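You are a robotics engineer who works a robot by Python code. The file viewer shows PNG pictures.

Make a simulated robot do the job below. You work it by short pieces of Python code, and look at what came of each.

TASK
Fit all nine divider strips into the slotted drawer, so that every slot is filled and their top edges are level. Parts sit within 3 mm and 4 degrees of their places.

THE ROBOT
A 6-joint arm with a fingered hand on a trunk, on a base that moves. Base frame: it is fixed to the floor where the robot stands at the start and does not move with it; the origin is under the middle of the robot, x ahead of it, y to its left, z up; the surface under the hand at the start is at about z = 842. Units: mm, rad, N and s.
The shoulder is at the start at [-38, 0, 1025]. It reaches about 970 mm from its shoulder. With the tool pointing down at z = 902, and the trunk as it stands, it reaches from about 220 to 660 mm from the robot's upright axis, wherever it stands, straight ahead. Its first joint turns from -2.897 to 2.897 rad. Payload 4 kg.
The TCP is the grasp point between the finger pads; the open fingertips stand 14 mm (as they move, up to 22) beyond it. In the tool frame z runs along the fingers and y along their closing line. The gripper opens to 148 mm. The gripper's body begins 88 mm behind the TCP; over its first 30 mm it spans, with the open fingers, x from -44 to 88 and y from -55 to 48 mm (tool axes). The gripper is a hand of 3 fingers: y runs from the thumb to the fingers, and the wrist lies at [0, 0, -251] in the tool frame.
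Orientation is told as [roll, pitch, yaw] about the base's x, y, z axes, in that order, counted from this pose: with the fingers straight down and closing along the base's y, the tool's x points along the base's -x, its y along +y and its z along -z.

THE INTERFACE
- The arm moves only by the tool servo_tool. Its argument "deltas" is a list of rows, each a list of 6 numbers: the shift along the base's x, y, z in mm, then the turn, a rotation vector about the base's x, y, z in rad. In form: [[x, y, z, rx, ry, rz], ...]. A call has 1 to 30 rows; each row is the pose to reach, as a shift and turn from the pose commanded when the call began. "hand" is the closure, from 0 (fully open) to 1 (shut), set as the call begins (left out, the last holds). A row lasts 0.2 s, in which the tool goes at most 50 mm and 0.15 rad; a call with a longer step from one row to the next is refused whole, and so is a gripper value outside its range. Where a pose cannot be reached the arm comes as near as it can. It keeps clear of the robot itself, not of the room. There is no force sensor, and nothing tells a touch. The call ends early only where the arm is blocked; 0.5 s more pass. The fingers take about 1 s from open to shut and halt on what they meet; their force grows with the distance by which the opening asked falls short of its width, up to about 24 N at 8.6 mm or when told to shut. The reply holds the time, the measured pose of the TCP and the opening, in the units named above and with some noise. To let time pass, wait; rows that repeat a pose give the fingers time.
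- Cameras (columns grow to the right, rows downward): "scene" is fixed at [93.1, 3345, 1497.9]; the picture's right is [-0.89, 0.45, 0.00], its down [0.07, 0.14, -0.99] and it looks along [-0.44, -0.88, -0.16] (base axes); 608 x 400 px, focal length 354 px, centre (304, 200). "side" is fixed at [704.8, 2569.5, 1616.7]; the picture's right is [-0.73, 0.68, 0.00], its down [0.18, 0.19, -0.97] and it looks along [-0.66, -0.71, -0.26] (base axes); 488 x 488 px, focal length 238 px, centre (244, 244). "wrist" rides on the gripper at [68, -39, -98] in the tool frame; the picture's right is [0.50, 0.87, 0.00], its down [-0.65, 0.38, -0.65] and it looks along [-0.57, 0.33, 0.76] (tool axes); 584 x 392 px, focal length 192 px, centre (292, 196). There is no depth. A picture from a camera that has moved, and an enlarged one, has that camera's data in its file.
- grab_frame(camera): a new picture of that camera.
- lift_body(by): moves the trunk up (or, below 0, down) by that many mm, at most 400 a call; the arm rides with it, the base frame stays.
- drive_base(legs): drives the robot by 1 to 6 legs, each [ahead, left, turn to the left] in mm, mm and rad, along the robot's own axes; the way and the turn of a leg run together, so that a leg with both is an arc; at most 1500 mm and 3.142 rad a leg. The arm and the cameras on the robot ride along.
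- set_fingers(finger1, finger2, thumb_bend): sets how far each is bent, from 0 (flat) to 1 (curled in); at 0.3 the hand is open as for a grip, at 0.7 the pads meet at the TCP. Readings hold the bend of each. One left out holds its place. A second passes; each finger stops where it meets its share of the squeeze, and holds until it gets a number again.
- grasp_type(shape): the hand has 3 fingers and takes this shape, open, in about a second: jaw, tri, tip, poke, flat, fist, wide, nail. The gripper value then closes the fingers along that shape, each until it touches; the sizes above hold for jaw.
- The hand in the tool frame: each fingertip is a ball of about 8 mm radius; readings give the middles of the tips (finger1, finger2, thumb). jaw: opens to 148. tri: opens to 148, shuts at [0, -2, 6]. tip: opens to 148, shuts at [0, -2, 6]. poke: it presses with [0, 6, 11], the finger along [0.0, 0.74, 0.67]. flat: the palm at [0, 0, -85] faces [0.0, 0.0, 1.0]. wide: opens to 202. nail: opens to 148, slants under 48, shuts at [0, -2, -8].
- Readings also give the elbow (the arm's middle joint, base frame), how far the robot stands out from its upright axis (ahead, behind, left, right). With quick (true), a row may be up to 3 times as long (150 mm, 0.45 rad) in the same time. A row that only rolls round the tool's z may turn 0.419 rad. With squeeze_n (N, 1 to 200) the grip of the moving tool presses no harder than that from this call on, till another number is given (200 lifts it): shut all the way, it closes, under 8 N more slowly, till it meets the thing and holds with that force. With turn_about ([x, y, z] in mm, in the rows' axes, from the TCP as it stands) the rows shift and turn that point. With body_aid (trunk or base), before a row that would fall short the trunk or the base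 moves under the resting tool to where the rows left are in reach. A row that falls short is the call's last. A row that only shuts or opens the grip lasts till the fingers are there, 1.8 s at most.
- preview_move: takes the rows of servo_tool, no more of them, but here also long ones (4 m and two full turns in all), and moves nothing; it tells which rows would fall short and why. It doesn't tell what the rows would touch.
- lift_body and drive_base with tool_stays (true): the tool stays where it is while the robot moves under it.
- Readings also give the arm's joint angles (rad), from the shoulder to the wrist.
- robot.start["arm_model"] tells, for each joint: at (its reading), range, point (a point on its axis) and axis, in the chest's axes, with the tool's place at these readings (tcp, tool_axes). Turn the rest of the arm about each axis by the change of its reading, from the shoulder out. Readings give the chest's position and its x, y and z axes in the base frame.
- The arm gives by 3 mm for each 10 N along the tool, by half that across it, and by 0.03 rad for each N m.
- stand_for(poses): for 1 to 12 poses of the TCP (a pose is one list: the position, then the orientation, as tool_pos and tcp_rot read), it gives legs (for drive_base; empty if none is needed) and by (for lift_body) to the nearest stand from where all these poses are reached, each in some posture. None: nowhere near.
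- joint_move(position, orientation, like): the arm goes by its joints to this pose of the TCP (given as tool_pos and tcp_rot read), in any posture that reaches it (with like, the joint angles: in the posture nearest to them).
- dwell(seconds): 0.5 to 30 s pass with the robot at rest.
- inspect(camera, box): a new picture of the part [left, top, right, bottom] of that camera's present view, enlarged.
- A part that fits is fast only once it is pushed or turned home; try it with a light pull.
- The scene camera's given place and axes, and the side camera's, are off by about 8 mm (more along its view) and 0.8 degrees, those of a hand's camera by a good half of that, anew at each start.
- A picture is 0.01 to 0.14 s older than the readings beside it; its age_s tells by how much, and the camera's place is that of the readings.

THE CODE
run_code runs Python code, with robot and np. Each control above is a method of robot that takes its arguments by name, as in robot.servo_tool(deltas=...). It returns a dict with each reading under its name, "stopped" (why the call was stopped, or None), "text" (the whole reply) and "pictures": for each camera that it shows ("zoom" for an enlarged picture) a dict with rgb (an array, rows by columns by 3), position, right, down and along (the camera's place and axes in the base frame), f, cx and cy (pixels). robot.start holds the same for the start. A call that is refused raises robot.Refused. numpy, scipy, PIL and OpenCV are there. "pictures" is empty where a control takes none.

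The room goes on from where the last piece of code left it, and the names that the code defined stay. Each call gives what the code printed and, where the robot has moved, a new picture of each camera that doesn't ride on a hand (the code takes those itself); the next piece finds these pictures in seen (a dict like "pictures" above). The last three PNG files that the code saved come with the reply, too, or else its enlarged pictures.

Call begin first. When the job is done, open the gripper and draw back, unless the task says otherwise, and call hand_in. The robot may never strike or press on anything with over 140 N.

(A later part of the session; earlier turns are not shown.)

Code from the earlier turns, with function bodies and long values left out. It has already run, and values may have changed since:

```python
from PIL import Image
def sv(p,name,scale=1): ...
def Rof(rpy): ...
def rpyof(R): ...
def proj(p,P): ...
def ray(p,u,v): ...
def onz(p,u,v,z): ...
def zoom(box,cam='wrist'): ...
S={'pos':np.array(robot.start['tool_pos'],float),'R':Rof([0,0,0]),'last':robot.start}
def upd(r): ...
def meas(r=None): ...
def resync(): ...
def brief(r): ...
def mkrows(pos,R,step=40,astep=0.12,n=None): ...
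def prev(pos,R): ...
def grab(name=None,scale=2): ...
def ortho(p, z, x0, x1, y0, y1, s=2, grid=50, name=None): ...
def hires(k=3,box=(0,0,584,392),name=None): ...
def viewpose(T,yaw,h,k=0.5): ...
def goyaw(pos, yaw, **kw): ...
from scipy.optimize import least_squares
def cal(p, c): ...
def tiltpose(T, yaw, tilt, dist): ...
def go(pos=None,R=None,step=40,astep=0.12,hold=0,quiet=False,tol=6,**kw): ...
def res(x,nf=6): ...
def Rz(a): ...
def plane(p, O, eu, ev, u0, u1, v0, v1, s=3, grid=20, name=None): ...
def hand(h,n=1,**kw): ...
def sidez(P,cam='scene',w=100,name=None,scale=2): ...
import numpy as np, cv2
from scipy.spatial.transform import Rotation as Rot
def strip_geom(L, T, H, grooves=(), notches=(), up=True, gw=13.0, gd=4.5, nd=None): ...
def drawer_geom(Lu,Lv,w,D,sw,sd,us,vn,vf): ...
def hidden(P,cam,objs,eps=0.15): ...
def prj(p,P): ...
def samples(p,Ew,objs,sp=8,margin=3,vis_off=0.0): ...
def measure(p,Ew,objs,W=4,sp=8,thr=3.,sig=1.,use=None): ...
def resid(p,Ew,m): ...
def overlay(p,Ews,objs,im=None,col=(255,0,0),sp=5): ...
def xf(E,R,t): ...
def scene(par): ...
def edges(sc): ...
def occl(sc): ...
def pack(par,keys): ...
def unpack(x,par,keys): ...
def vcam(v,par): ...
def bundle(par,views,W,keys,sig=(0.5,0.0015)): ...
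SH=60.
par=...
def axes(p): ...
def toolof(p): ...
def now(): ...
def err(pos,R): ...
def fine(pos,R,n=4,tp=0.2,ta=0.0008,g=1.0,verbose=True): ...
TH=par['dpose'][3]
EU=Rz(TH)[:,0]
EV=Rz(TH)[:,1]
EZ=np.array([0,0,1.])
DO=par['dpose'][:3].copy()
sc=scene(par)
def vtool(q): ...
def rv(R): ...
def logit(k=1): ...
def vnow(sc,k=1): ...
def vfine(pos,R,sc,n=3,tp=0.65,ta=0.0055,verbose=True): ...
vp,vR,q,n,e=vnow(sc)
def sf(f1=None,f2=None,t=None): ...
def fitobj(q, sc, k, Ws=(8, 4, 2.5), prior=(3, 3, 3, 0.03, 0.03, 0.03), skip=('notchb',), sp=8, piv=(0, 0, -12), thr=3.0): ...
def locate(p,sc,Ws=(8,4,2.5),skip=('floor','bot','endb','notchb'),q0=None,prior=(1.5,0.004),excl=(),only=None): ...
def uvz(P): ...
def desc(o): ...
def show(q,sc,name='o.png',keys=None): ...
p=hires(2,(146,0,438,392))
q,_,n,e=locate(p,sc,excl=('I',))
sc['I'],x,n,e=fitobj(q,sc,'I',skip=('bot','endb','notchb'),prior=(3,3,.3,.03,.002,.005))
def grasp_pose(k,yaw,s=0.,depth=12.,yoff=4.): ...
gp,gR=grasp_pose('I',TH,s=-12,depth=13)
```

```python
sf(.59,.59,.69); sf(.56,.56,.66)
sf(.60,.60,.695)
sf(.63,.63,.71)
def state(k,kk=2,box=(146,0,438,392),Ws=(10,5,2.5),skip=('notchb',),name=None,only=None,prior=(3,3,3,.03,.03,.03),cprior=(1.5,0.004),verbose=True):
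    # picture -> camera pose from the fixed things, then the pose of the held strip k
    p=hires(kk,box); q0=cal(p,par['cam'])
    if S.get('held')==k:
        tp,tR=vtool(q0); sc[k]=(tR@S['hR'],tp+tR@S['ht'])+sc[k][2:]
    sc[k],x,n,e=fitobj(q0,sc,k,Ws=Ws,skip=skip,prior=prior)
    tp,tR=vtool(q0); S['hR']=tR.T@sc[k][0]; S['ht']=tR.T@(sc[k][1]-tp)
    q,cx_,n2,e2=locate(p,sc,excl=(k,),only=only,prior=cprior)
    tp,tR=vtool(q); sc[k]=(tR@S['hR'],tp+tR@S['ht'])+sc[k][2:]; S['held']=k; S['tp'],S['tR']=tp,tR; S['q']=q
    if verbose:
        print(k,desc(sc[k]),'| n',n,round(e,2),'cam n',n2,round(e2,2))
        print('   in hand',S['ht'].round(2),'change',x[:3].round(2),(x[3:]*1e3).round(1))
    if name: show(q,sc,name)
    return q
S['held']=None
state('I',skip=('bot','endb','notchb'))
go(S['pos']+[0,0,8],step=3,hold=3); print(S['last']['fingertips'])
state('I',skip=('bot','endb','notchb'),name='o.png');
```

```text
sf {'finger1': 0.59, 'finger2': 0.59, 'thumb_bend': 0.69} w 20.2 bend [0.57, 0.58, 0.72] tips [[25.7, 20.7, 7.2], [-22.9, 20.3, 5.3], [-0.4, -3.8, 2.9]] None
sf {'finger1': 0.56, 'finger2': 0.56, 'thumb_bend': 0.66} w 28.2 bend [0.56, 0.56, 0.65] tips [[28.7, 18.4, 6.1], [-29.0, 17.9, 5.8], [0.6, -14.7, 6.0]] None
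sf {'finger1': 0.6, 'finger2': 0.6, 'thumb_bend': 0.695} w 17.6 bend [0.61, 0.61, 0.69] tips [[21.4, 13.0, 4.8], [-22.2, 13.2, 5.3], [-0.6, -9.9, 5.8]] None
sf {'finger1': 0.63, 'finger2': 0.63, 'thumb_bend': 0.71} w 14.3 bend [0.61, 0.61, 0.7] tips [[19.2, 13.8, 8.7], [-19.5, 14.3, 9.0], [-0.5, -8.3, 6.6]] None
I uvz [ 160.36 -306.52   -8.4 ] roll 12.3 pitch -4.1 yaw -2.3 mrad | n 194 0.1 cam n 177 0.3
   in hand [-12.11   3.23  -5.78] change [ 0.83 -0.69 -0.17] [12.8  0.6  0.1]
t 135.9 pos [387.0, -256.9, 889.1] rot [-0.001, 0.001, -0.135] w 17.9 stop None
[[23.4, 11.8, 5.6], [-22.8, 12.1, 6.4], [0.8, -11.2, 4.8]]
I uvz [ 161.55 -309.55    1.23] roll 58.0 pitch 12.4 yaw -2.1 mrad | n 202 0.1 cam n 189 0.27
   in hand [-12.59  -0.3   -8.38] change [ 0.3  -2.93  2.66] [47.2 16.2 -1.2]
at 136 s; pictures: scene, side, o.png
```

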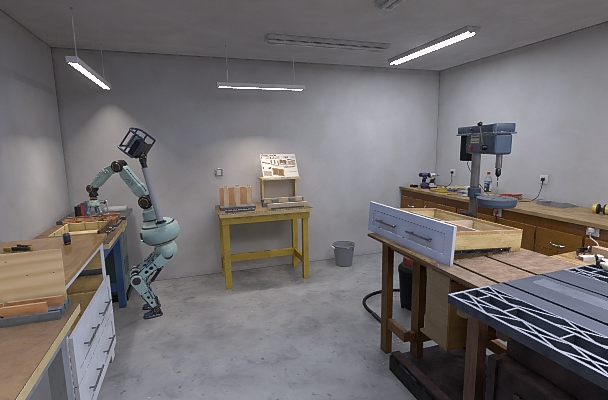

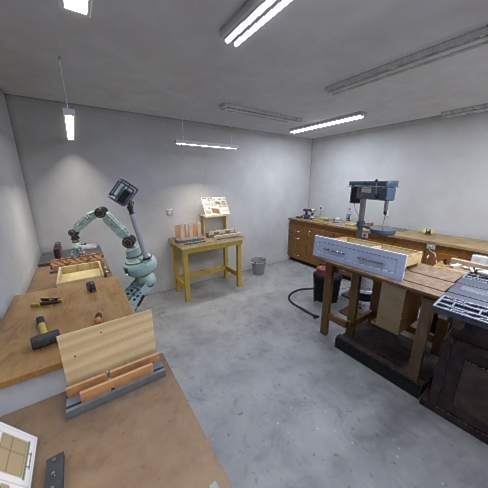

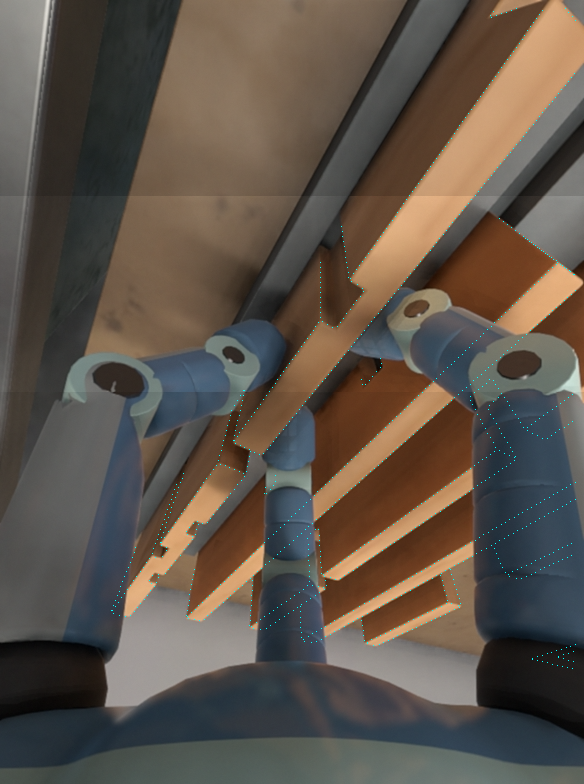

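```python
for i in range(3):
    r=upd(robot.dwell(seconds=.7)); print(r['width'],r['bend'],r['fingertips'])
go(S['pos']+3*EV,hold=2); print(S['last']['fingertips'])
state('I',skip=('bot','endb','notchb'))
go(S['pos']+[0,0,20],step=3,hold=3); print(S['last']['fingertips'])
state('I',name='o.png');
```

```text
12.9 [0.62, 0.61, 0.7] [[15.9, 14.9, 8.1], [-17.2, 15.1, 7.9], [-0.2, -7.2, 7.6]]
17.1 [0.61, 0.62, 0.69] [[23.9, 11.2, 4.9], [-19.4, 12.3, 4.8], [0.5, -10.2, 6.9]]
16.6 [0.61, 0.62, 0.69] [[22.3, 11.4, 6.2], [-19.4, 12.3, 4.8], [0.5, -10.2, 6.9]]
t 138.9 pos [386.8, -254.0, 889.1] rot [-0.003, 0.001, -0.135] w 16.7 stop None
[[23.9, 11.9, 5.7], [-19.4, 12.3, 4.8], [0.5, -10.2, 6.9]]
I uvz [ 161.16 -305.36   -1.09] roll -12.1 pitch 27.4 yaw -2.0 mrad | n 192 0.11 cam n 184 0.27
   in hand [-12.73   0.96  -6.16] change [-0.01  0.3  -2.26] [-68.4  14.4   0.7]
t 140.9 pos [386.5, -252.7, 909.8] rot [-0.001, 0.001, -0.135] w 16.6 stop None
[[22.1, 11.8, 5.8], [-21.2, 12.4, 5.1], [0.5, -10.2, 6.9]]
I uvz [ 161.58 -305.16   19.69] roll 13.1 pitch 34.4 yaw 4.2 mrad | n 240 0.11 cam n 181 0.23
   in hand [-12.82   0.71  -6.26] change [0.   0.03 0.11] [23.5  6.5  4.7]
at 141 s; pictures: scene, side, o.png
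```

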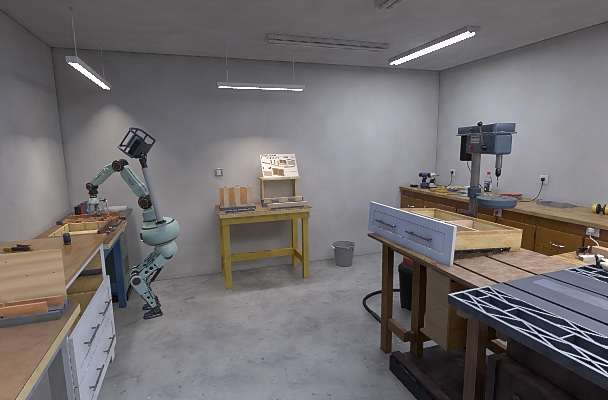

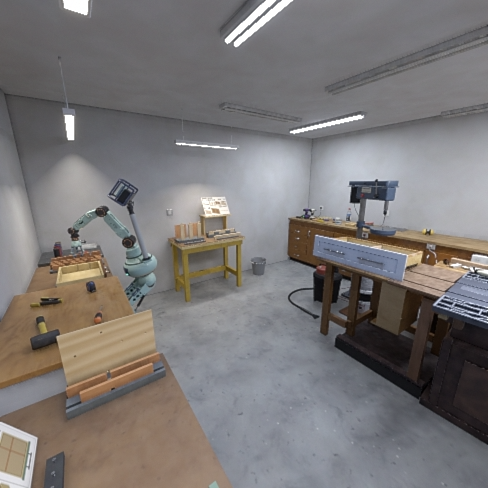

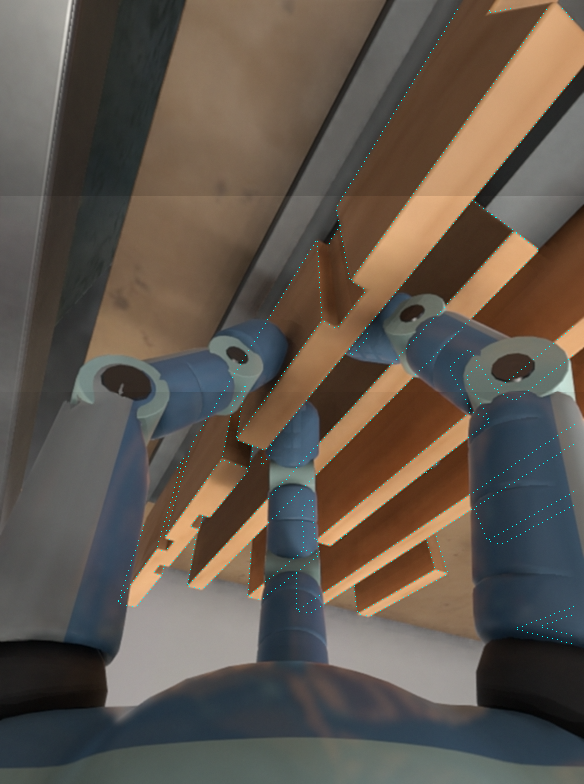

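```python
go(S['pos']+[0,0,30],step=5,hold=3); print(S['last']['fingertips'])
state('I')
go(S['pos']+[0,0,50],step=10,hold=3); print(S['last']['fingertips'])
state('I')
for i in range(3):
    r=upd(robot.dwell(seconds=1.5)); print(r['width'],r['bend'],r['fingertips']); state('I',name='o.png')
```

```text
t 142.8 pos [386.4, -252.0, 939.4] rot [-0.001, 0.001, -0.135] w 16.6 stop None
[[22.1, 11.8, 5.8], [-21.2, 12.4, 5.1], [0.5, -10.2, 6.9]]
I uvz [ 161.37 -305.64   49.38] roll 12.4 pitch 33.4 yaw 3.8 mrad | n 252 0.1 cam n 185 0.21
   in hand [-12.71   0.77  -6.1 ] change [-0.08  0.04 -0.16] [-0.9 -1.2 -0.3]
t 144.5 pos [386.9, -254.6, 987.5] rot [-0.001, 0.001, -0.135] w 16.6 stop None
[[22.1, 11.8, 5.8], [-21.2, 12.4, 5.1], [0.5, -10.2, 6.9]]
I uvz [ 161.8  -306.45   99.3 ] roll 12.4 pitch 33.5 yaw 3.6 mrad | n 252 0.15 cam n 157 0.19
   in hand [-12.85   0.82  -5.96] change [ 0.15  0.06 -0.14] [ 1.8 -0.4 -0.6]
16.6 [0.61, 0.62, 0.69] [[22.1, 11.8, 5.8], [-21.2, 12.4, 5.1], [0.5, -10.2, 6.9]]
I uvz [ 161.69 -306.4    99.08] roll 12.6 pitch 33.3 yaw 3.5 mrad | n 251 0.15 cam n 159 0.19
   in hand [-12.85   0.82  -5.96] change [-0.01  0.    0.  ] [ 0. -0.  0.]
16.6 [0.61, 0.62, 0.69] [[22.1, 11.8, 5.8], [-21.2, 12.4, 5.1], [0.5, -10.2, 6.9]]
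I uvz [ 161.68 -306.38   99.07] roll 12.5 pitch 33.3 yaw 3.5 mrad | n 250 0.15 cam n 158 0.18
   in hand [-12.85   0.82  -5.95] change [-0.    0.   -0.01] [-0.   0.1  0. ]
16.6 [0.61, 0.62, 0.69] [[22.1, 11.8, 5.8], [-21.2, 12.4, 5.1], [0.5, -10.2, 6.9]]
I uvz [ 161.69 -306.39   99.09] roll 12.6 pitch 33.4 yaw 3.5 mrad | n 252 0.14 cam n 158 0.19
   in hand [-12.85   0.81  -5.97] change [ 0.   -0.01  0.02] [ 0.1 -0.1 -0.1]
at 149 s; pictures: scene, side, o.png
```

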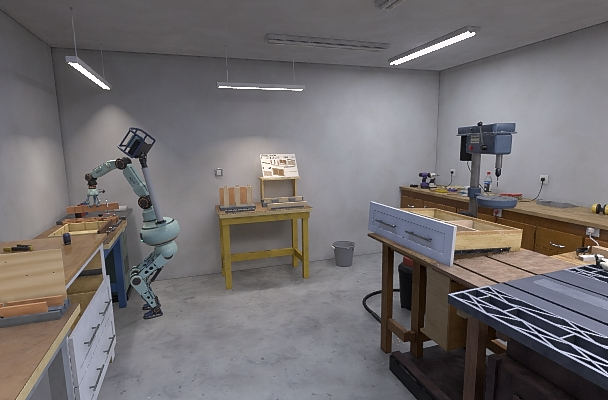

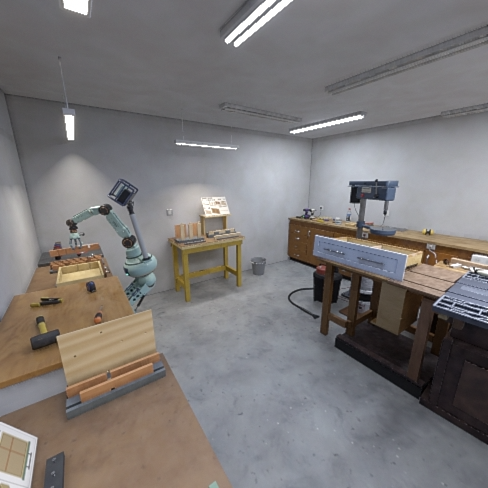

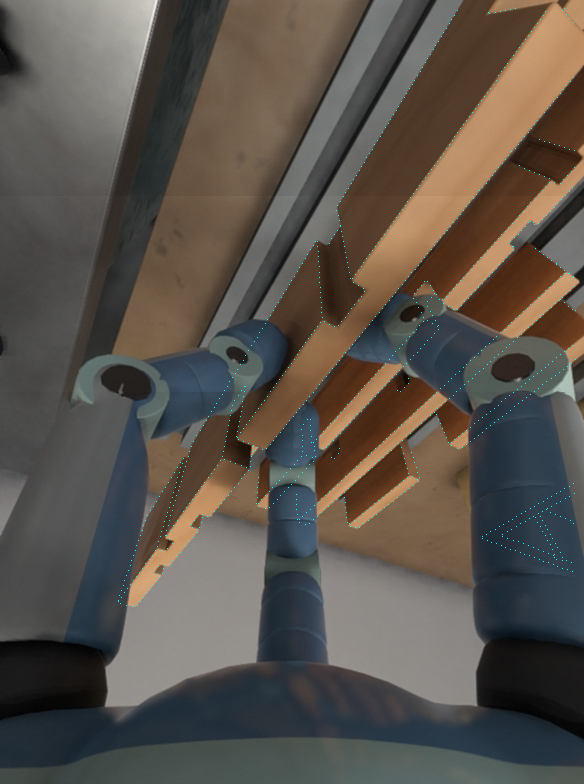

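```python
DD=par['ddim']; US=par['us']; VS=par['vs']; LU,LV=DD[0],DD[1]
TG={'I':(US[0],LV/2,-np.pi/2),'F':(US[1],LV/2,np.pi/2)}
def tpose(k,z,pitch=0.,roll=0.,du=0.,dv=0.):
    u,v,a=TG[k]; R=Rz(TH+a)@Rot.from_euler('xy',[roll,pitch]).as_matrix()
    return R,DO+(u+du)*EU+(v+dv)*EV+z*EZ
def toolfor(R,t):
    tR=R@S['hR'].T; return t-tR@S['ht'],tR
def ends(k,verbose=True):
    R,t=sc[k][:2]; R0_,t0=tpose(k,0); L=sc[k][2][:,:,0].max()
    out={}
    for nm,x in (('+',L),('-',-L)):
        b=(t+R@np.array([x,0,-SH])-t0)@R0_; tp=(t+R@np.array([x,0,0])-t0)@R0_
        out[nm]=(b-[x,0,0],tp-[x,0,0])
        if verbose: print('   end',nm,'bottom (along,lat,z)',(b-[x,0,0]).round(2),'top',(tp-[x,0,0]).round(2))
    return out
def moveto(R,t,step=20,astep=0.08,hold=3,**kw):
    tp,tR=toolfor(R,t)
    return go(S['pos']+tp-S['tp'],tR@S['tR'].T@S['R'],step=step,astep=astep,hold=hold,quiet=True,**kw)
go(S['pos']+[0,0,25],step=10)
go([400,0,S['pos'][2]],step=20)
R,t=tpose('I',110,pitch=.033,roll=.0125); tp,tR=toolfor(R,t); print(tp,rpyof(tR))
go(tp,tR,step=20,astep=.07,hold=3)
state('I'); 
moveto(*tpose('I',80,pitch=.015),step=8)
state('I',kk=3,box=(100,0,484,330),name='o.png'); ends('I');
```

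```text
t 150.0 pos [385.1, -254.6, 1014.5] rot [-0.001, 0.001, -0.135] w 16.6 stop None
t 153.1 pos [401.3, -1.4, 1013.1] rot [-0.003, -0.001, -0.135] w 16.6 stop None
[376.23417213 271.01400986 999.87074533] [-0.0043672   0.00053138 -1.70984542]
t 158.4 pos [378.5, 270.7, 1000.0] rot [-0.004, 0.003, -1.703] w 16.6 stop None
I uvz [ 70.49 199.04 110.77] roll 16.6 pitch 40.4 yaw -1562.9 mrad | n 261 0.16 cam n 198 0.23
   in hand [-12.9    0.7   -5.85] change [-0.   -0.05 -0.12] [4.7 5.2 2.4]
I uvz [ 67.21 199.14  79.42] roll -1.6 pitch 9.2 yaw -1571.2 mrad | n 403 0.17 cam n 370 0.27
   in hand [-12.93   0.68  -5.89] change [ 0.01 -0.02  0.04] [-0.4  1.3  0.3]
   end + bottom (along,lat,z) [ 0.22 -1.02 17.54] top [ 0.77 -0.92 77.54]
   end - bottom (along,lat,z) [ 0.24 -0.86 21.3 ] top [ 0.79 -0.76 81.3 ]
at 160 s; pictures: scene, side, o.png
```

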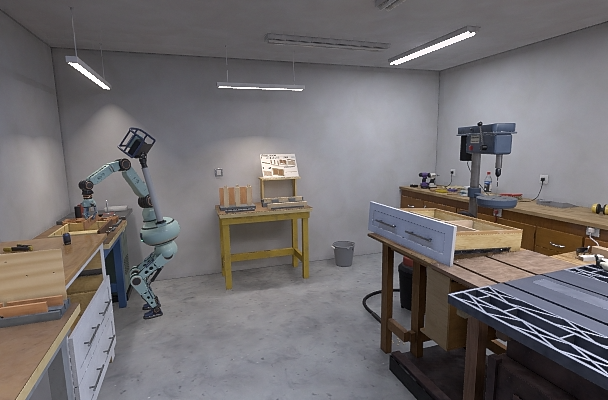

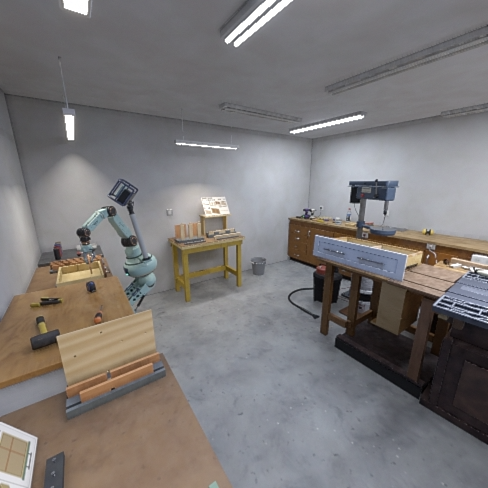

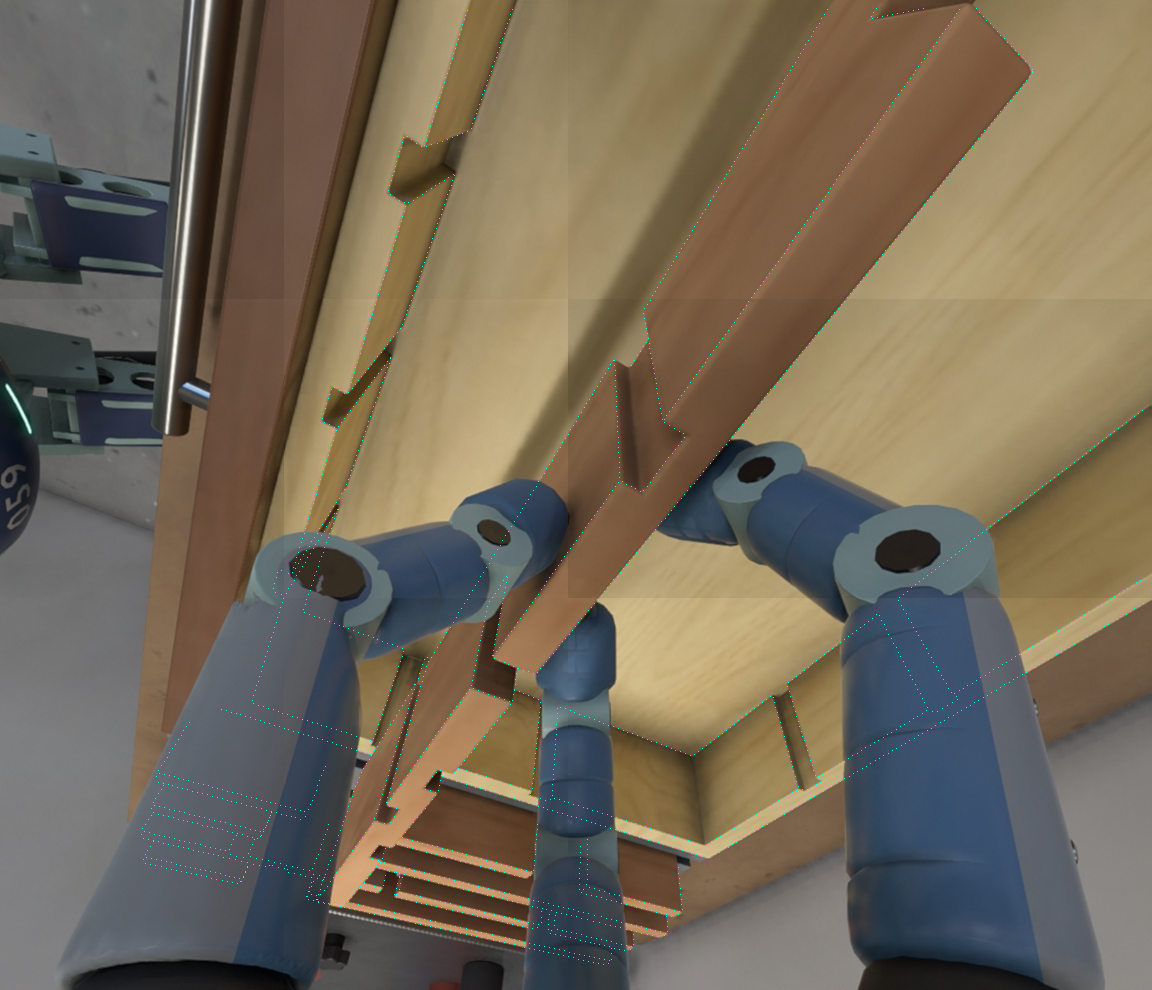

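```python
LA=np.array([np.cos(-.435),np.sin(-.435),0]); LB=np.array([-LA[1],LA[0],0])
BOX=(146,0,438,392)
def align(k,w=(.5,.5),n=5,lat0=0.,al0=0.,sl=.15,sa=.5,kk=2,box=BOX,**kw):
    R0_,_=tpose(k,0)
    for it in range(n+1):
        state(k,kk=kk,box=box,verbose=False,**kw); e=ends(k,False)
        b=w[0]*e['+'][0]+w[1]*e['-'][0]-[al0,lat0,0]
        best=min(((i,j) for i in range(-8,9) for j in range(-8,9)),key=lambda ij:(((b+(ij[0]*LA+ij[1]*LB)@R0_)[:2]/[sa,sl])**2).sum()+.15*(ij!=(0,0))+.01*(abs(ij[0])+abs(ij[1])))
        print('  align +',e['+'][0].round(2),'-',e['-'][0].round(2),'step',best)
        if best==(0,0) or it==n: break
        go(S['pos']+best[0]*LA+best[1]*LB,quiet=True,hold=3)
    return e
go(S['pos']-[0,0,15],step=4,hold=3)
align('I')
def crop(P,k=6,name='z.png',scale=2,ov=True):
    uv,_=proj(cal(grab(),par['cam']),P); w,h=584/k,392/k
    l=float(np.clip(uv[0]-w/2,0,584-w)); t=float(np.clip(uv[1]-h/2,0,392-h)); z=zoom([l,t,l+w,t+h]); sv(z,name,scale); return z
crop(DO+US[0]*EU);
```

```text
t 161.4 pos [375.2, 270.7, 953.2] rot [-0.024, -0.031, -1.713] w 16.6 stop None
  align + [-0.04 -0.95  2.51] - [-0.03 -0.78  6.02] step (1, 0)
  align + [0.28 0.01 2.99] - [0.29 0.18 6.46] step (0, 0)
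at 162 s; pictures: scene, side, z.png
```

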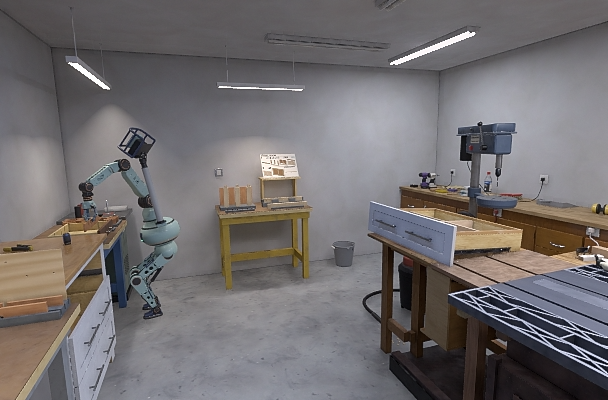

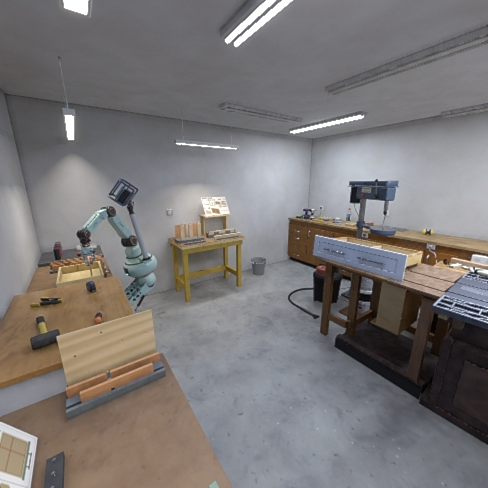

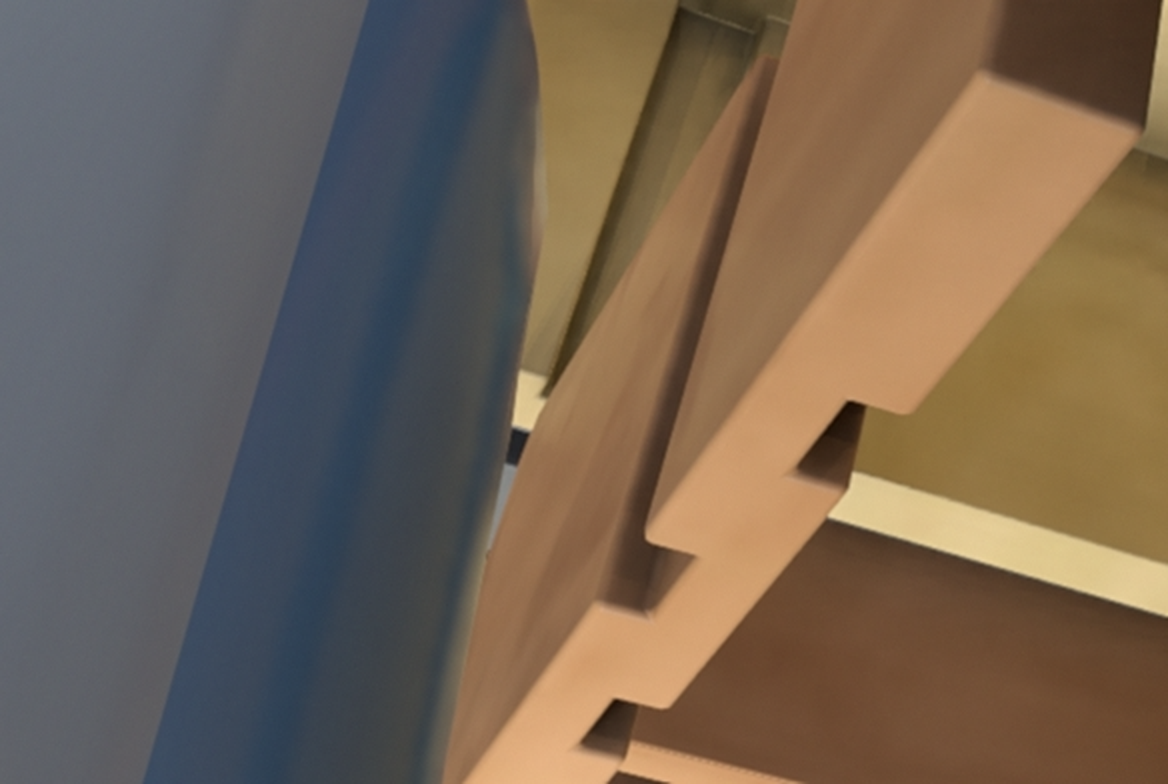

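```python
def down(k,steps,lim=0.006,limz=.8,**kw):
    for d in steps:
        hR,ht=S['hR'].copy(),S['ht'].copy()
        go(S['pos']-[0,0,d],step=2 if abs(d)<8 else 3,quiet=True,hold=3)
        state(k,verbose=False,**kw); e=ends(k,False)
        dr=Rot.from_matrix(hR.T@S['hR']).as_rotvec(); dt=S['ht']-ht
        print('down',d,'+',e['+'][0].round(2),'-',e['-'][0].round(2),'toplat',e['+'][1][1].round(2),e['-'][1][1].round(2),'inhand',dt.round(2),(dr*1e3).round(1))
        if abs(dr[1])>lim or abs(dt[2])>limz: print('CATCH'); return False
    return True
ok=down('I',[2,3,3,3])
crop(DO+US[0]*EU);
```

```text
down 2 + [0.09 0.11 0.58] - [0.1  0.25 4.1 ] toplat 0.26 0.39 inhand [0.01 0.   0.01] [-0. -0. -0.]
down 3 + [-0.27 -0.2  -2.25] - [-0.25 -0.07  1.5 ] toplat -0.05 0.08 inhand [-0.01 -0.    0.  ] [0.  0.4 0.1]
down 3 + [-0.37 -0.13 -4.56] - [-0.36  0.07 -0.97] toplat 0.02 0.21 inhand [ 0.01 -0.   -0.  ] [-0.  -0.3 -0.1]
down 3 + [-0.46 -0.01 -7.73] - [-0.44  0.15 -4.07] toplat 0.12 0.28 inhand [-0.   -0.   -0.01] [0. 0. 0.]
at 167 s; pictures: scene, side, z.png
```

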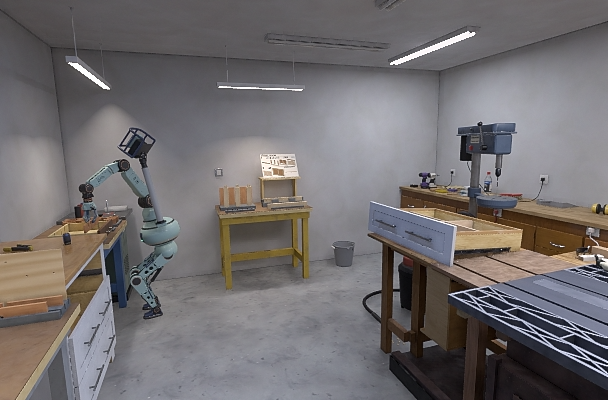

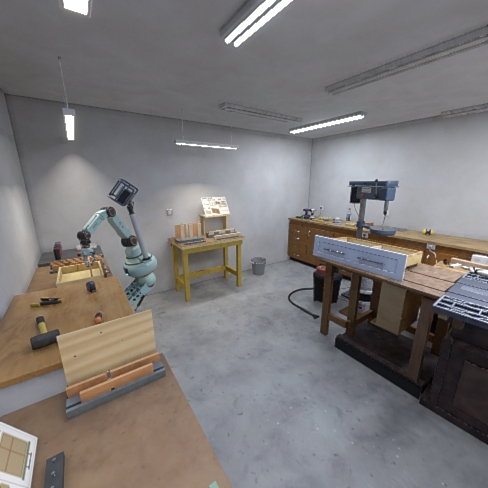

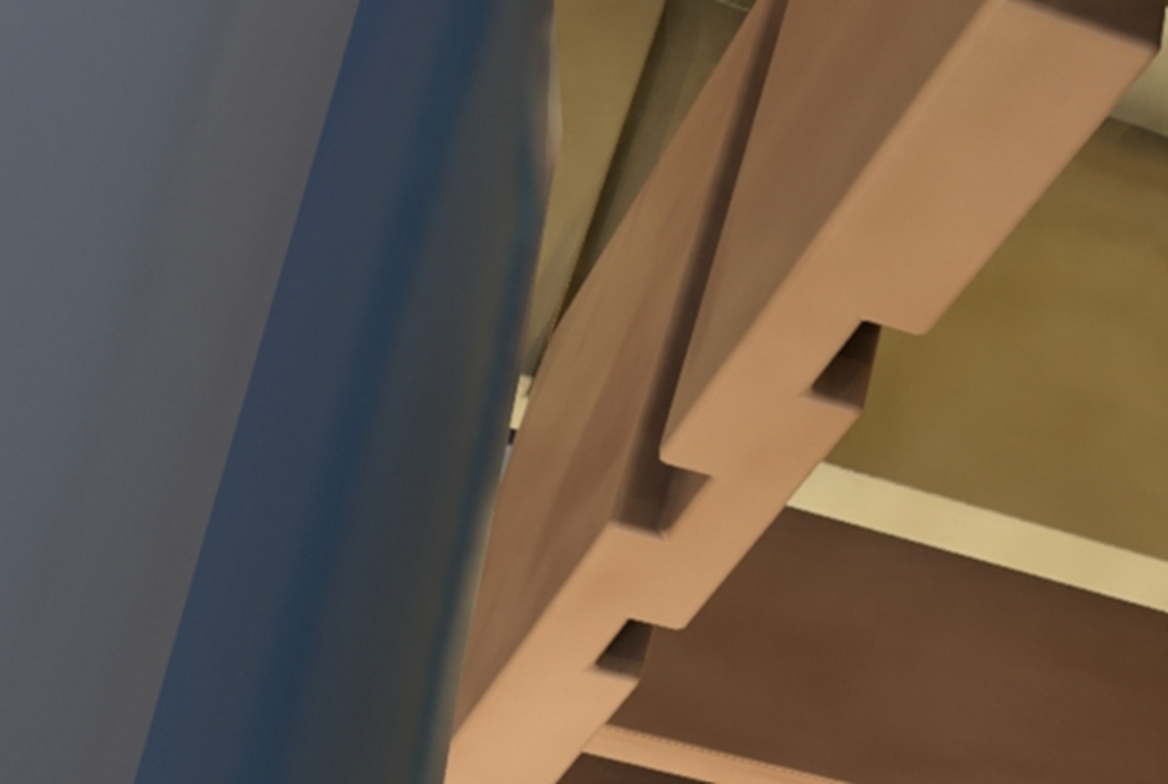

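```python
ok=down('I',[10,15,15,10])
if ok:
    align('I',sl=.3,sa=.25,n=2)
    down('I',[4,3,2])
show(S['q'],sc)
```

```text
down 10 + [ -0.58   0.32 -18.11] - [ -0.56   0.39 -13.96] toplat 0.54 0.61 inhand [-0.22  0.11  0.21] [-1.7  1.1  0.3]
down 15 + [  0.28   0.38 -33.65] - [  0.3    0.18 -29.12] toplat 0.59 0.38 inhand [-0.02  0.01 -0.  ] [-0.   1.1  0.4]
down 15 + [ -0.29  -0.06 -48.55] - [ -0.26  -0.35 -43.84] toplat -0.28 -0.57 inhand [-0.03 -0.09 -0.01] [6.8 0.8 0.1]
down 10 + [ -0.34   0.49 -58.81] - [ -0.3    1.31 -52.81] toplat 0.61 1.44 inhand [-0.1   0.01 -0.09] [-3.8  3.1  0.5]
  align + [ -0.36   0.45 -58.77] - [ -0.32   1.31 -52.82] step (-1, -1)
  align + [ -0.67  -0.26 -62.06] - [ -0.47  -3.26 -49.69] step (2, 0)
  align + [ -1.76  -0.21 -60.22] - [ -1.6   -2.96 -49.13] step (2, -1)
down 4 + [ -1.73   0.39 -63.95] - [ -1.57  -2.25 -52.92] toplat 1.15 -1.49 inhand [-0.01 -0.21 -0.14] [10.7 -0.2 -0.3]
down 3 + [  0.81   0.38 -65.26] - [  0.81   0.89 -64.46] toplat 0.24 0.75 inhand [-0.31  0.46  3.08] [ 15.6 -25.3  -8.2]
CATCH
at 177 s; pictures: scene, side, o.png
```

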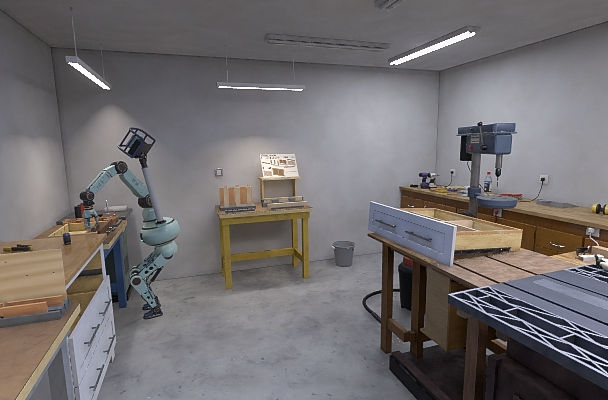

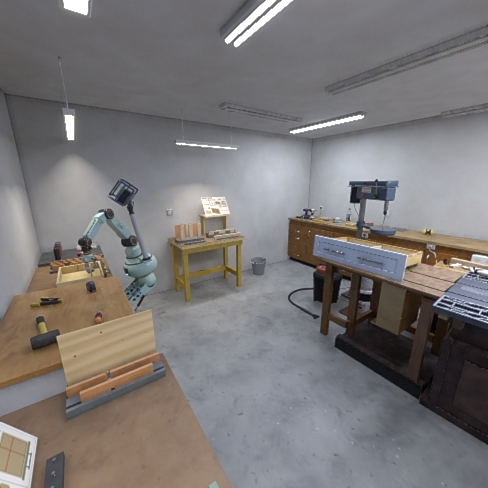

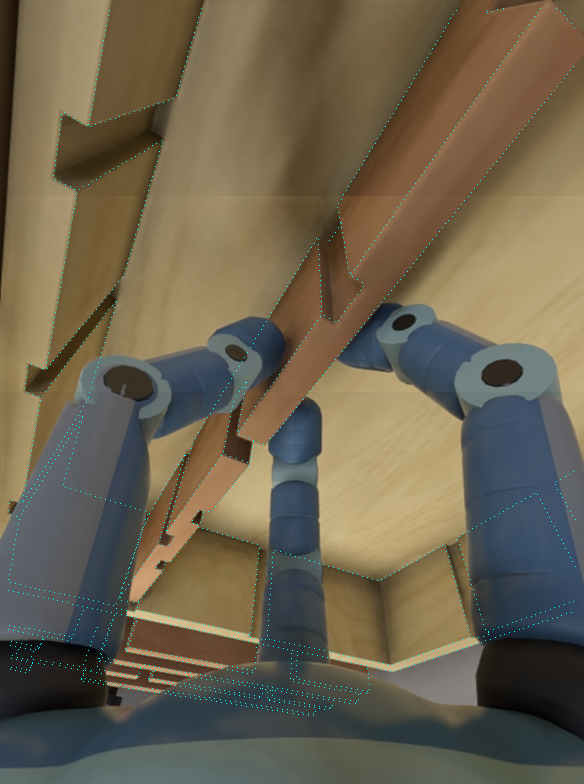

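```python
print(S['last']['fingertips'],S['last']['width'])
sf(.55,.55,.64); S['held']=None
go(S['pos']+[0,0,40],step=8)
hand(0.0,4)
pos,R=viewpose([400,250,895],-1.7,260); go(pos,R,hold=3)
def survey(ks,kk=3,box=(100,0,484,260),name='o.png',only=None,Ws=(8,4,2.5),prior=(3,3,3,.03,.01,.01)):
    p=hires(kk,box); q,x,n,e=locate(p,sc,excl=ks,only=only); print('cam',x[:3].round(2),(x[3:]*1e3).round(1),n,round(e,2))
    for k in ks:
        sc[k],x,n,e=fitobj(q,sc,k,skip=('notchb','bot','endb'),Ws=Ws,prior=prior); print(k,desc(sc[k]),n,round(e,2))
        if k in PLACED: ends(k)
    if name: show(q,sc,name)
    return q
PLACED=['I']
sc['I']=tpose('I',-5.4)+sc['I'][2:]
q=survey(['I'])
```

```text
[[18.6, 11.9, 6.5], [-19.1, 12.8, 6.0], [0.0, -11.4, 6.9]] 15.2
sf {'finger1': 0.55, 'finger2': 0.55, 'thumb_bend': 0.64} w 33.9 bend [0.55, 0.55, 0.64] tips [[31.8, 17.4, 6.7], [-31.0, 18.0, 6.0], [-0.9, -19.1, 6.5]] None
t 180.0 pos [377.2, 270.3, 928.4] rot [-0.025, -0.029, -1.712] w 33.2 stop None
hand 0.0 w 147.5 bend [0.3, 0.3, 0.3] tips [[71.0, 40.6, 6.4], [-71.0, 40.0, 5.4], [0.0, -82.2, 5.4]] pos [377.2, 270.5, 928.1] [-0.025, -0.029, -1.712] None
t 183.2 pos [381.4, 297.8, 1058.1] rot [-0.001, -0.006, -1.702] w 147.5 stop None
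cam [-0.61  0.17 -0.03] [ 0.4 -0.9  1.3] 405 0.25
I uvz [ 67.81 199.8   -5.82] roll 1.4 pitch 1.9 yaw -1571.2 mrad 189 0.28
   end + bottom (along,lat,z) [  0.01  -0.24 -66.2 ] top [ 0.12 -0.33 -6.2 ]
   end - bottom (along,lat,z) [  0.01  -0.08 -65.43] top [ 0.12 -0.17 -5.43]
at 183 s; pictures: scene, side, o.png
```

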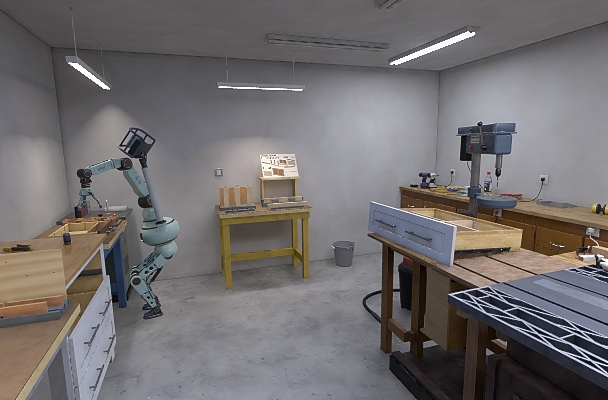

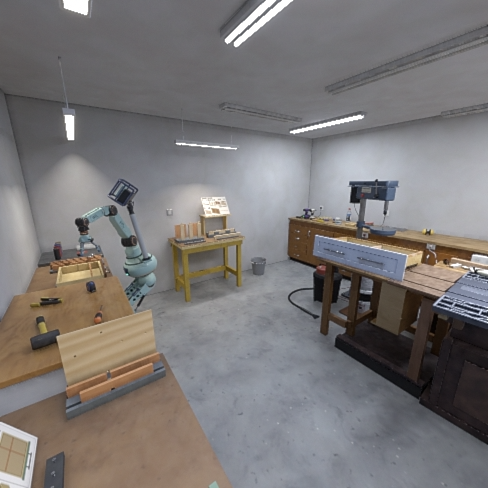

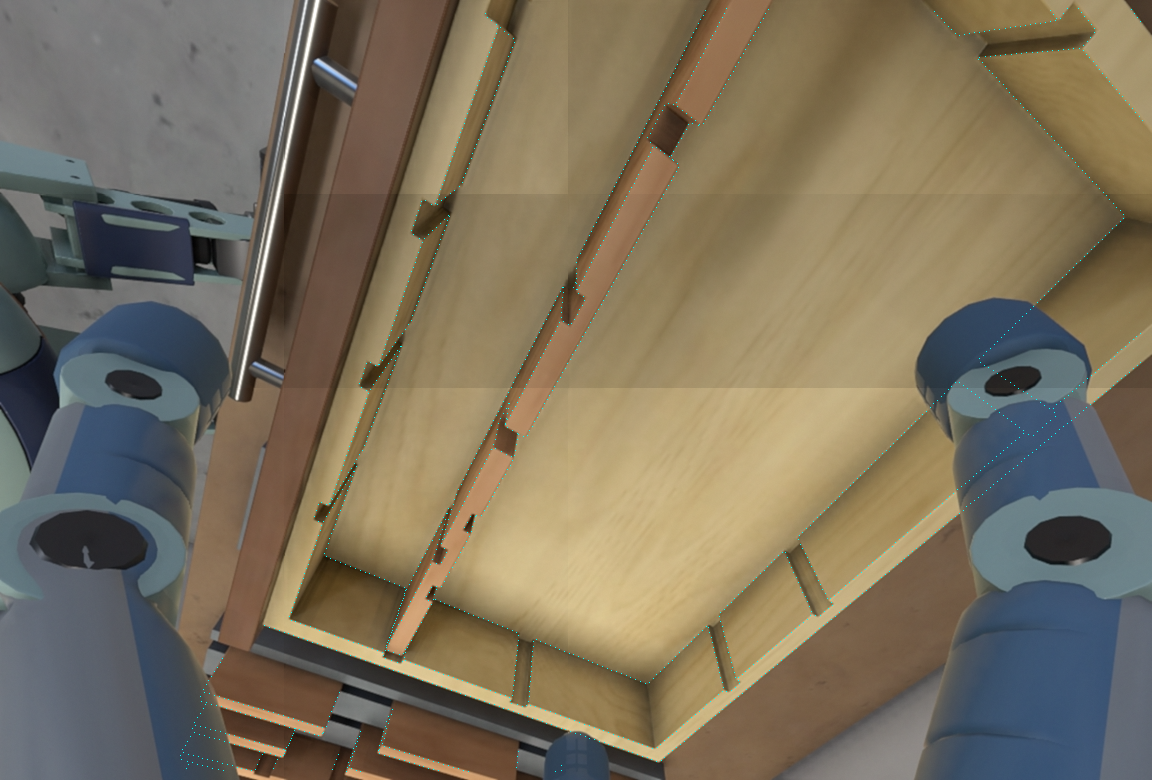

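```python
def approach(k,yaw,s,depth=13,yoff=1.5,f=.56,t=.67,name='h.png'):
    global gp,gR
    S['held']=None
    gp,gR=grasp_pose(k,yaw,s=s,depth=depth,yoff=yoff)
    go([gp[0],gp[1],max(S['pos'][2],1000)],gR,quiet=True)
    sf(f,f,t)
    go(gp+[0,0,45],gR,hold=3,step=25,quiet=True)
    p=hires(2,BOX); q,_,n,e=locate(p,sc,excl=(k,)); print('before',desc(sc[k]),'cam',n,round(e,2))
    sc[k],x,n,e=fitobj(q,sc,k,skip=('bot','endb','notchb'),prior=(2,2,.2,.02,.001,.004)); print('now   ',desc(sc[k]),n,round(e,2))
    gp,gR=grasp_pose(k,yaw,s=s,depth=depth,yoff=yoff)
    go(S['pos']-[0,0,20],step=8,hold=2,quiet=True); vfine(gp+[0,0,25],gR,sc,n=2,tp=.75)
    go(S['pos']-[0,0,15],step=5,hold=2,quiet=True); vfine(gp+[0,0,10],gR,sc,n=1,tp=.75)
    go(S['pos']-[0,0,10],step=4,hold=2,quiet=True); vfine(gp,gR,sc,n=0)
    print(S['last']['fingertips'])
    if name: hires(3,(150,50,434,300),name)
approach('F',TH-np.pi,s=9)
```

```text
sf {'finger1': 0.56, 'finger2': 0.56, 'thumb_bend': 0.67} w 36.5 bend [0.52, 0.5, 0.67] tips [[34.9, 20.1, 9.0], [-37.1, 20.8, 9.8], [0.3, -17.0, 8.2]] None
before uvz [ 159.86 -214.7    -8.26] roll -9.9 pitch 0.0 yaw 0.1 mrad cam 239 0.17
now    uvz [ 159.89 -214.58   -8.01] roll -6.7 pitch 0.6 yaw 0.1 mrad 149 0.11
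 vfine [-3.28  1.26 -0.95] [-7.6 -1.7 -1.9] 203 0.12
 vfine [-0.46 -0.13 -0.07] [ 0.3 -4.8 -1.7] 203 0.12
 vfine [-0.71 -0.06 -0.93] [ 1.6 -6.1 -1.9] 221 0.12
 vfine [-0.16  0.29  0.58] [ 5.4  1.7 -1.9] 226 0.13
 vfine [0.05 0.21 1.07] [ 6.7  2.  -1.9] 238 0.11
[[30.0, 17.4, 7.7], [-29.5, 16.6, 5.9], [0.2, -12.6, 6.0]]
at 194 s; pictures: scene, side, h.png
```

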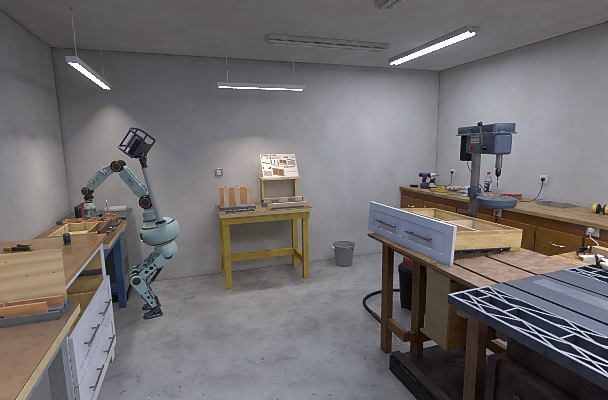

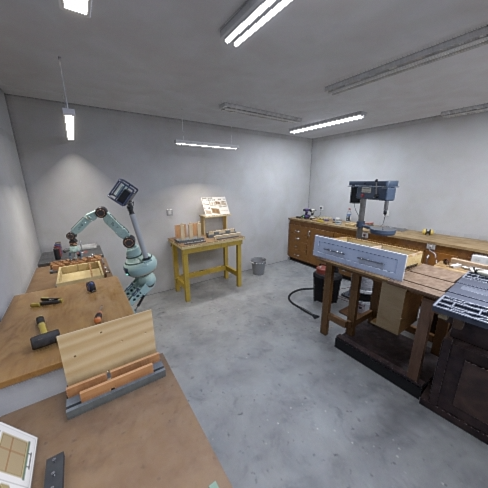

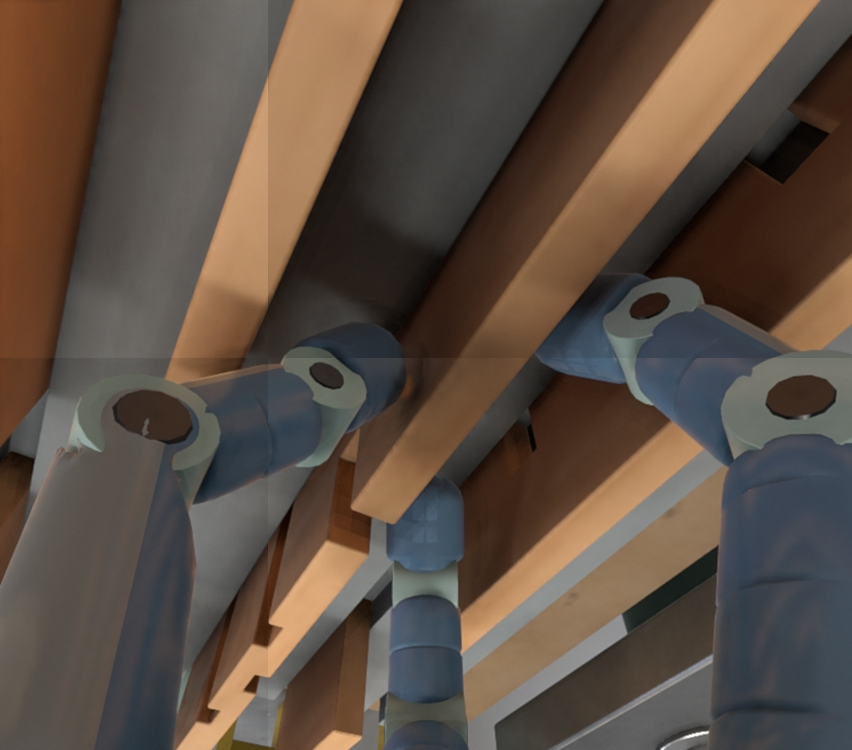

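```python
def watch(n=4,dt=.7):
    for i in range(n):
        r=upd(robot.dwell(seconds=dt)); print('   ',r['width'],r['bend'],r['fingertips'])
sf(.60,.60,.69); watch(1)
sf(.62,.62,.705); watch(5)
state('F',skip=('bot','endb','notchb'));
```

```text
sf {'finger1': 0.6, 'finger2': 0.6, 'thumb_bend': 0.69} w 17.8 bend [0.6, 0.6, 0.69] tips [[22.1, 14.1, 6.4], [-22.0, 13.8, 7.0], [0.6, -10.8, 6.1]] None
    17.8 [0.6, 0.6, 0.69] [[22.1, 14.1, 6.4], [-22.0, 13.8, 7.0], [0.6, -10.8, 6.1]]
sf {'finger1': 0.62, 'finger2': 0.62, 'thumb_bend': 0.705} w 13.9 bend [0.63, 0.62, 0.7] tips [[18.1, 11.8, 6.6], [-17.8, 11.3, 5.5], [0.5, -11.0, 6.9]] None
    13.9 [0.63, 0.63, 0.7] [[18.1, 11.8, 6.6], [-17.8, 11.3, 5.5], [0.5, -11.0, 6.9]]
    13.9 [0.63, 0.63, 0.7] [[18.1, 11.8, 6.6], [-17.8, 11.3, 5.5], [0.5, -11.0, 6.9]]
    13.9 [0.63, 0.63, 0.7] [[18.1, 11.8, 6.6], [-17.8, 11.3, 5.5], [0.5, -11.0, 6.9]]
    13.9 [0.63, 0.63, 0.7] [[18.1, 11.8, 6.6], [-17.8, 11.3, 5.5], [0.5, -11.0, 6.9]]
    13.9 [0.63, 0.63, 0.7] [[18.1, 11.8, 6.6], [-17.8, 11.3, 5.5], [0.5, -11.0, 6.9]]
F uvz [ 159.54 -213.45   -8.55] roll -32.2 pitch -1.6 yaw 1.3 mrad | n 197 0.07 cam n 160 0.12
   in hand [-9.15  0.17 -7.83] change [-0.08  0.37 -0.98] [-13.9  -1.9  -1.9]
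at 201 s; pictures: scene, side, 719_zoom.png, 720_zoom.png, 721_zoom.png
```

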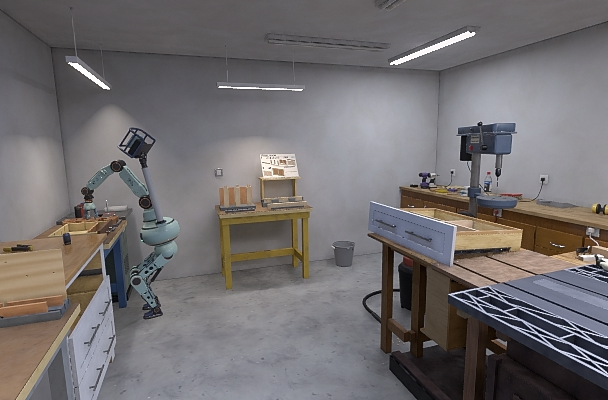

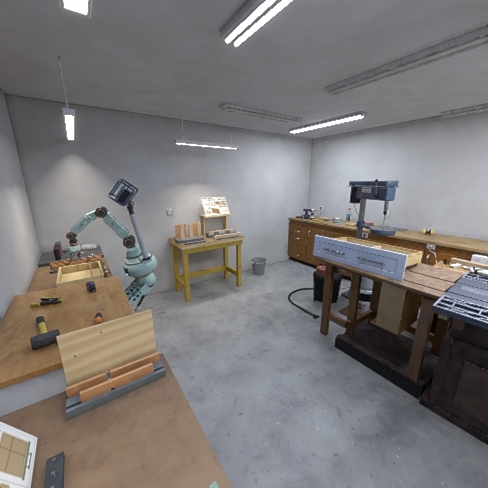

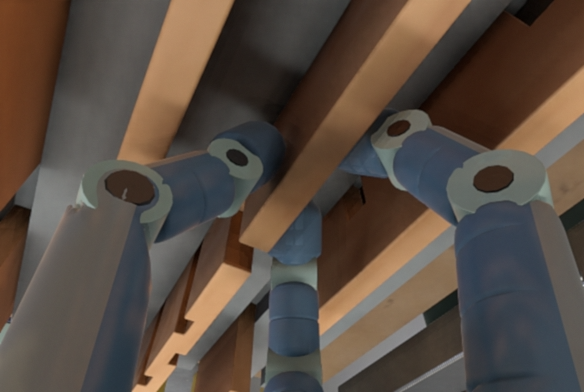

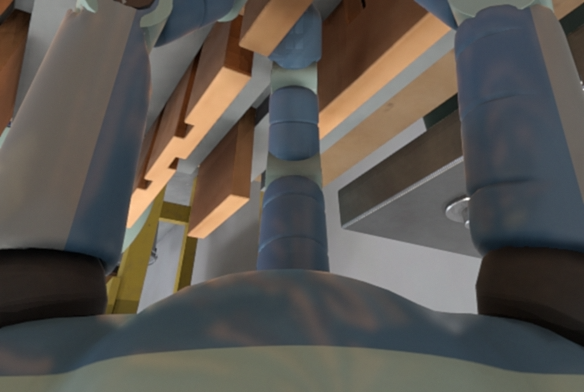

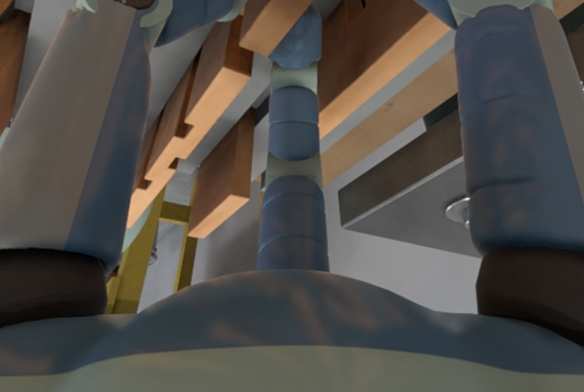

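```python
go(S['pos']-1.2*EV,hold=1,quiet=True)
go(S['pos']+[0,0,8],step=2,hold=3); print(S['last']['fingertips'])
state('F',skip=('bot','endb','notchb'))
go(S['pos']+[0,0,25],step=4,hold=3); print(S['last']['fingertips'])
state('F',name='o.png');
```

```text
t 202.7 pos [416.4, -166.4, 888.1] rot [0.007, 0.003, 3.006] w 13.8 stop None
[[17.3, 12.2, 5.4], [-17.8, 11.3, 5.5], [0.5, -11.0, 6.9]]
F uvz [ 159.69 -214.63   -0.71] roll -7.6 pitch -12.5 yaw 2.4 mrad | n 201 0.09 cam n 174 0.18
   in hand [-9.09  0.17 -7.72] change [ 0.18  0.15 -0.11] [12.5 -9.9  0.3]
t 204.8 pos [416.5, -165.1, 915.4] rot [0.007, 0.003, 3.005] w 13.7 stop None
[[17.3, 12.2, 5.4], [-17.8, 11.3, 5.5], [0.5, -11.0, 6.9]]
F uvz [ 158.9  -213.11   26.09] roll -38.1 pitch -9.8 yaw -0.5 mrad | n 267 0.11 cam n 234 0.14
   in hand [-8.92 -0.26 -7.8 ] change [0.15 0.07 0.08] [-30.6   1.6  -1.7]
at 205 s; pictures: scene, side, o.png
```

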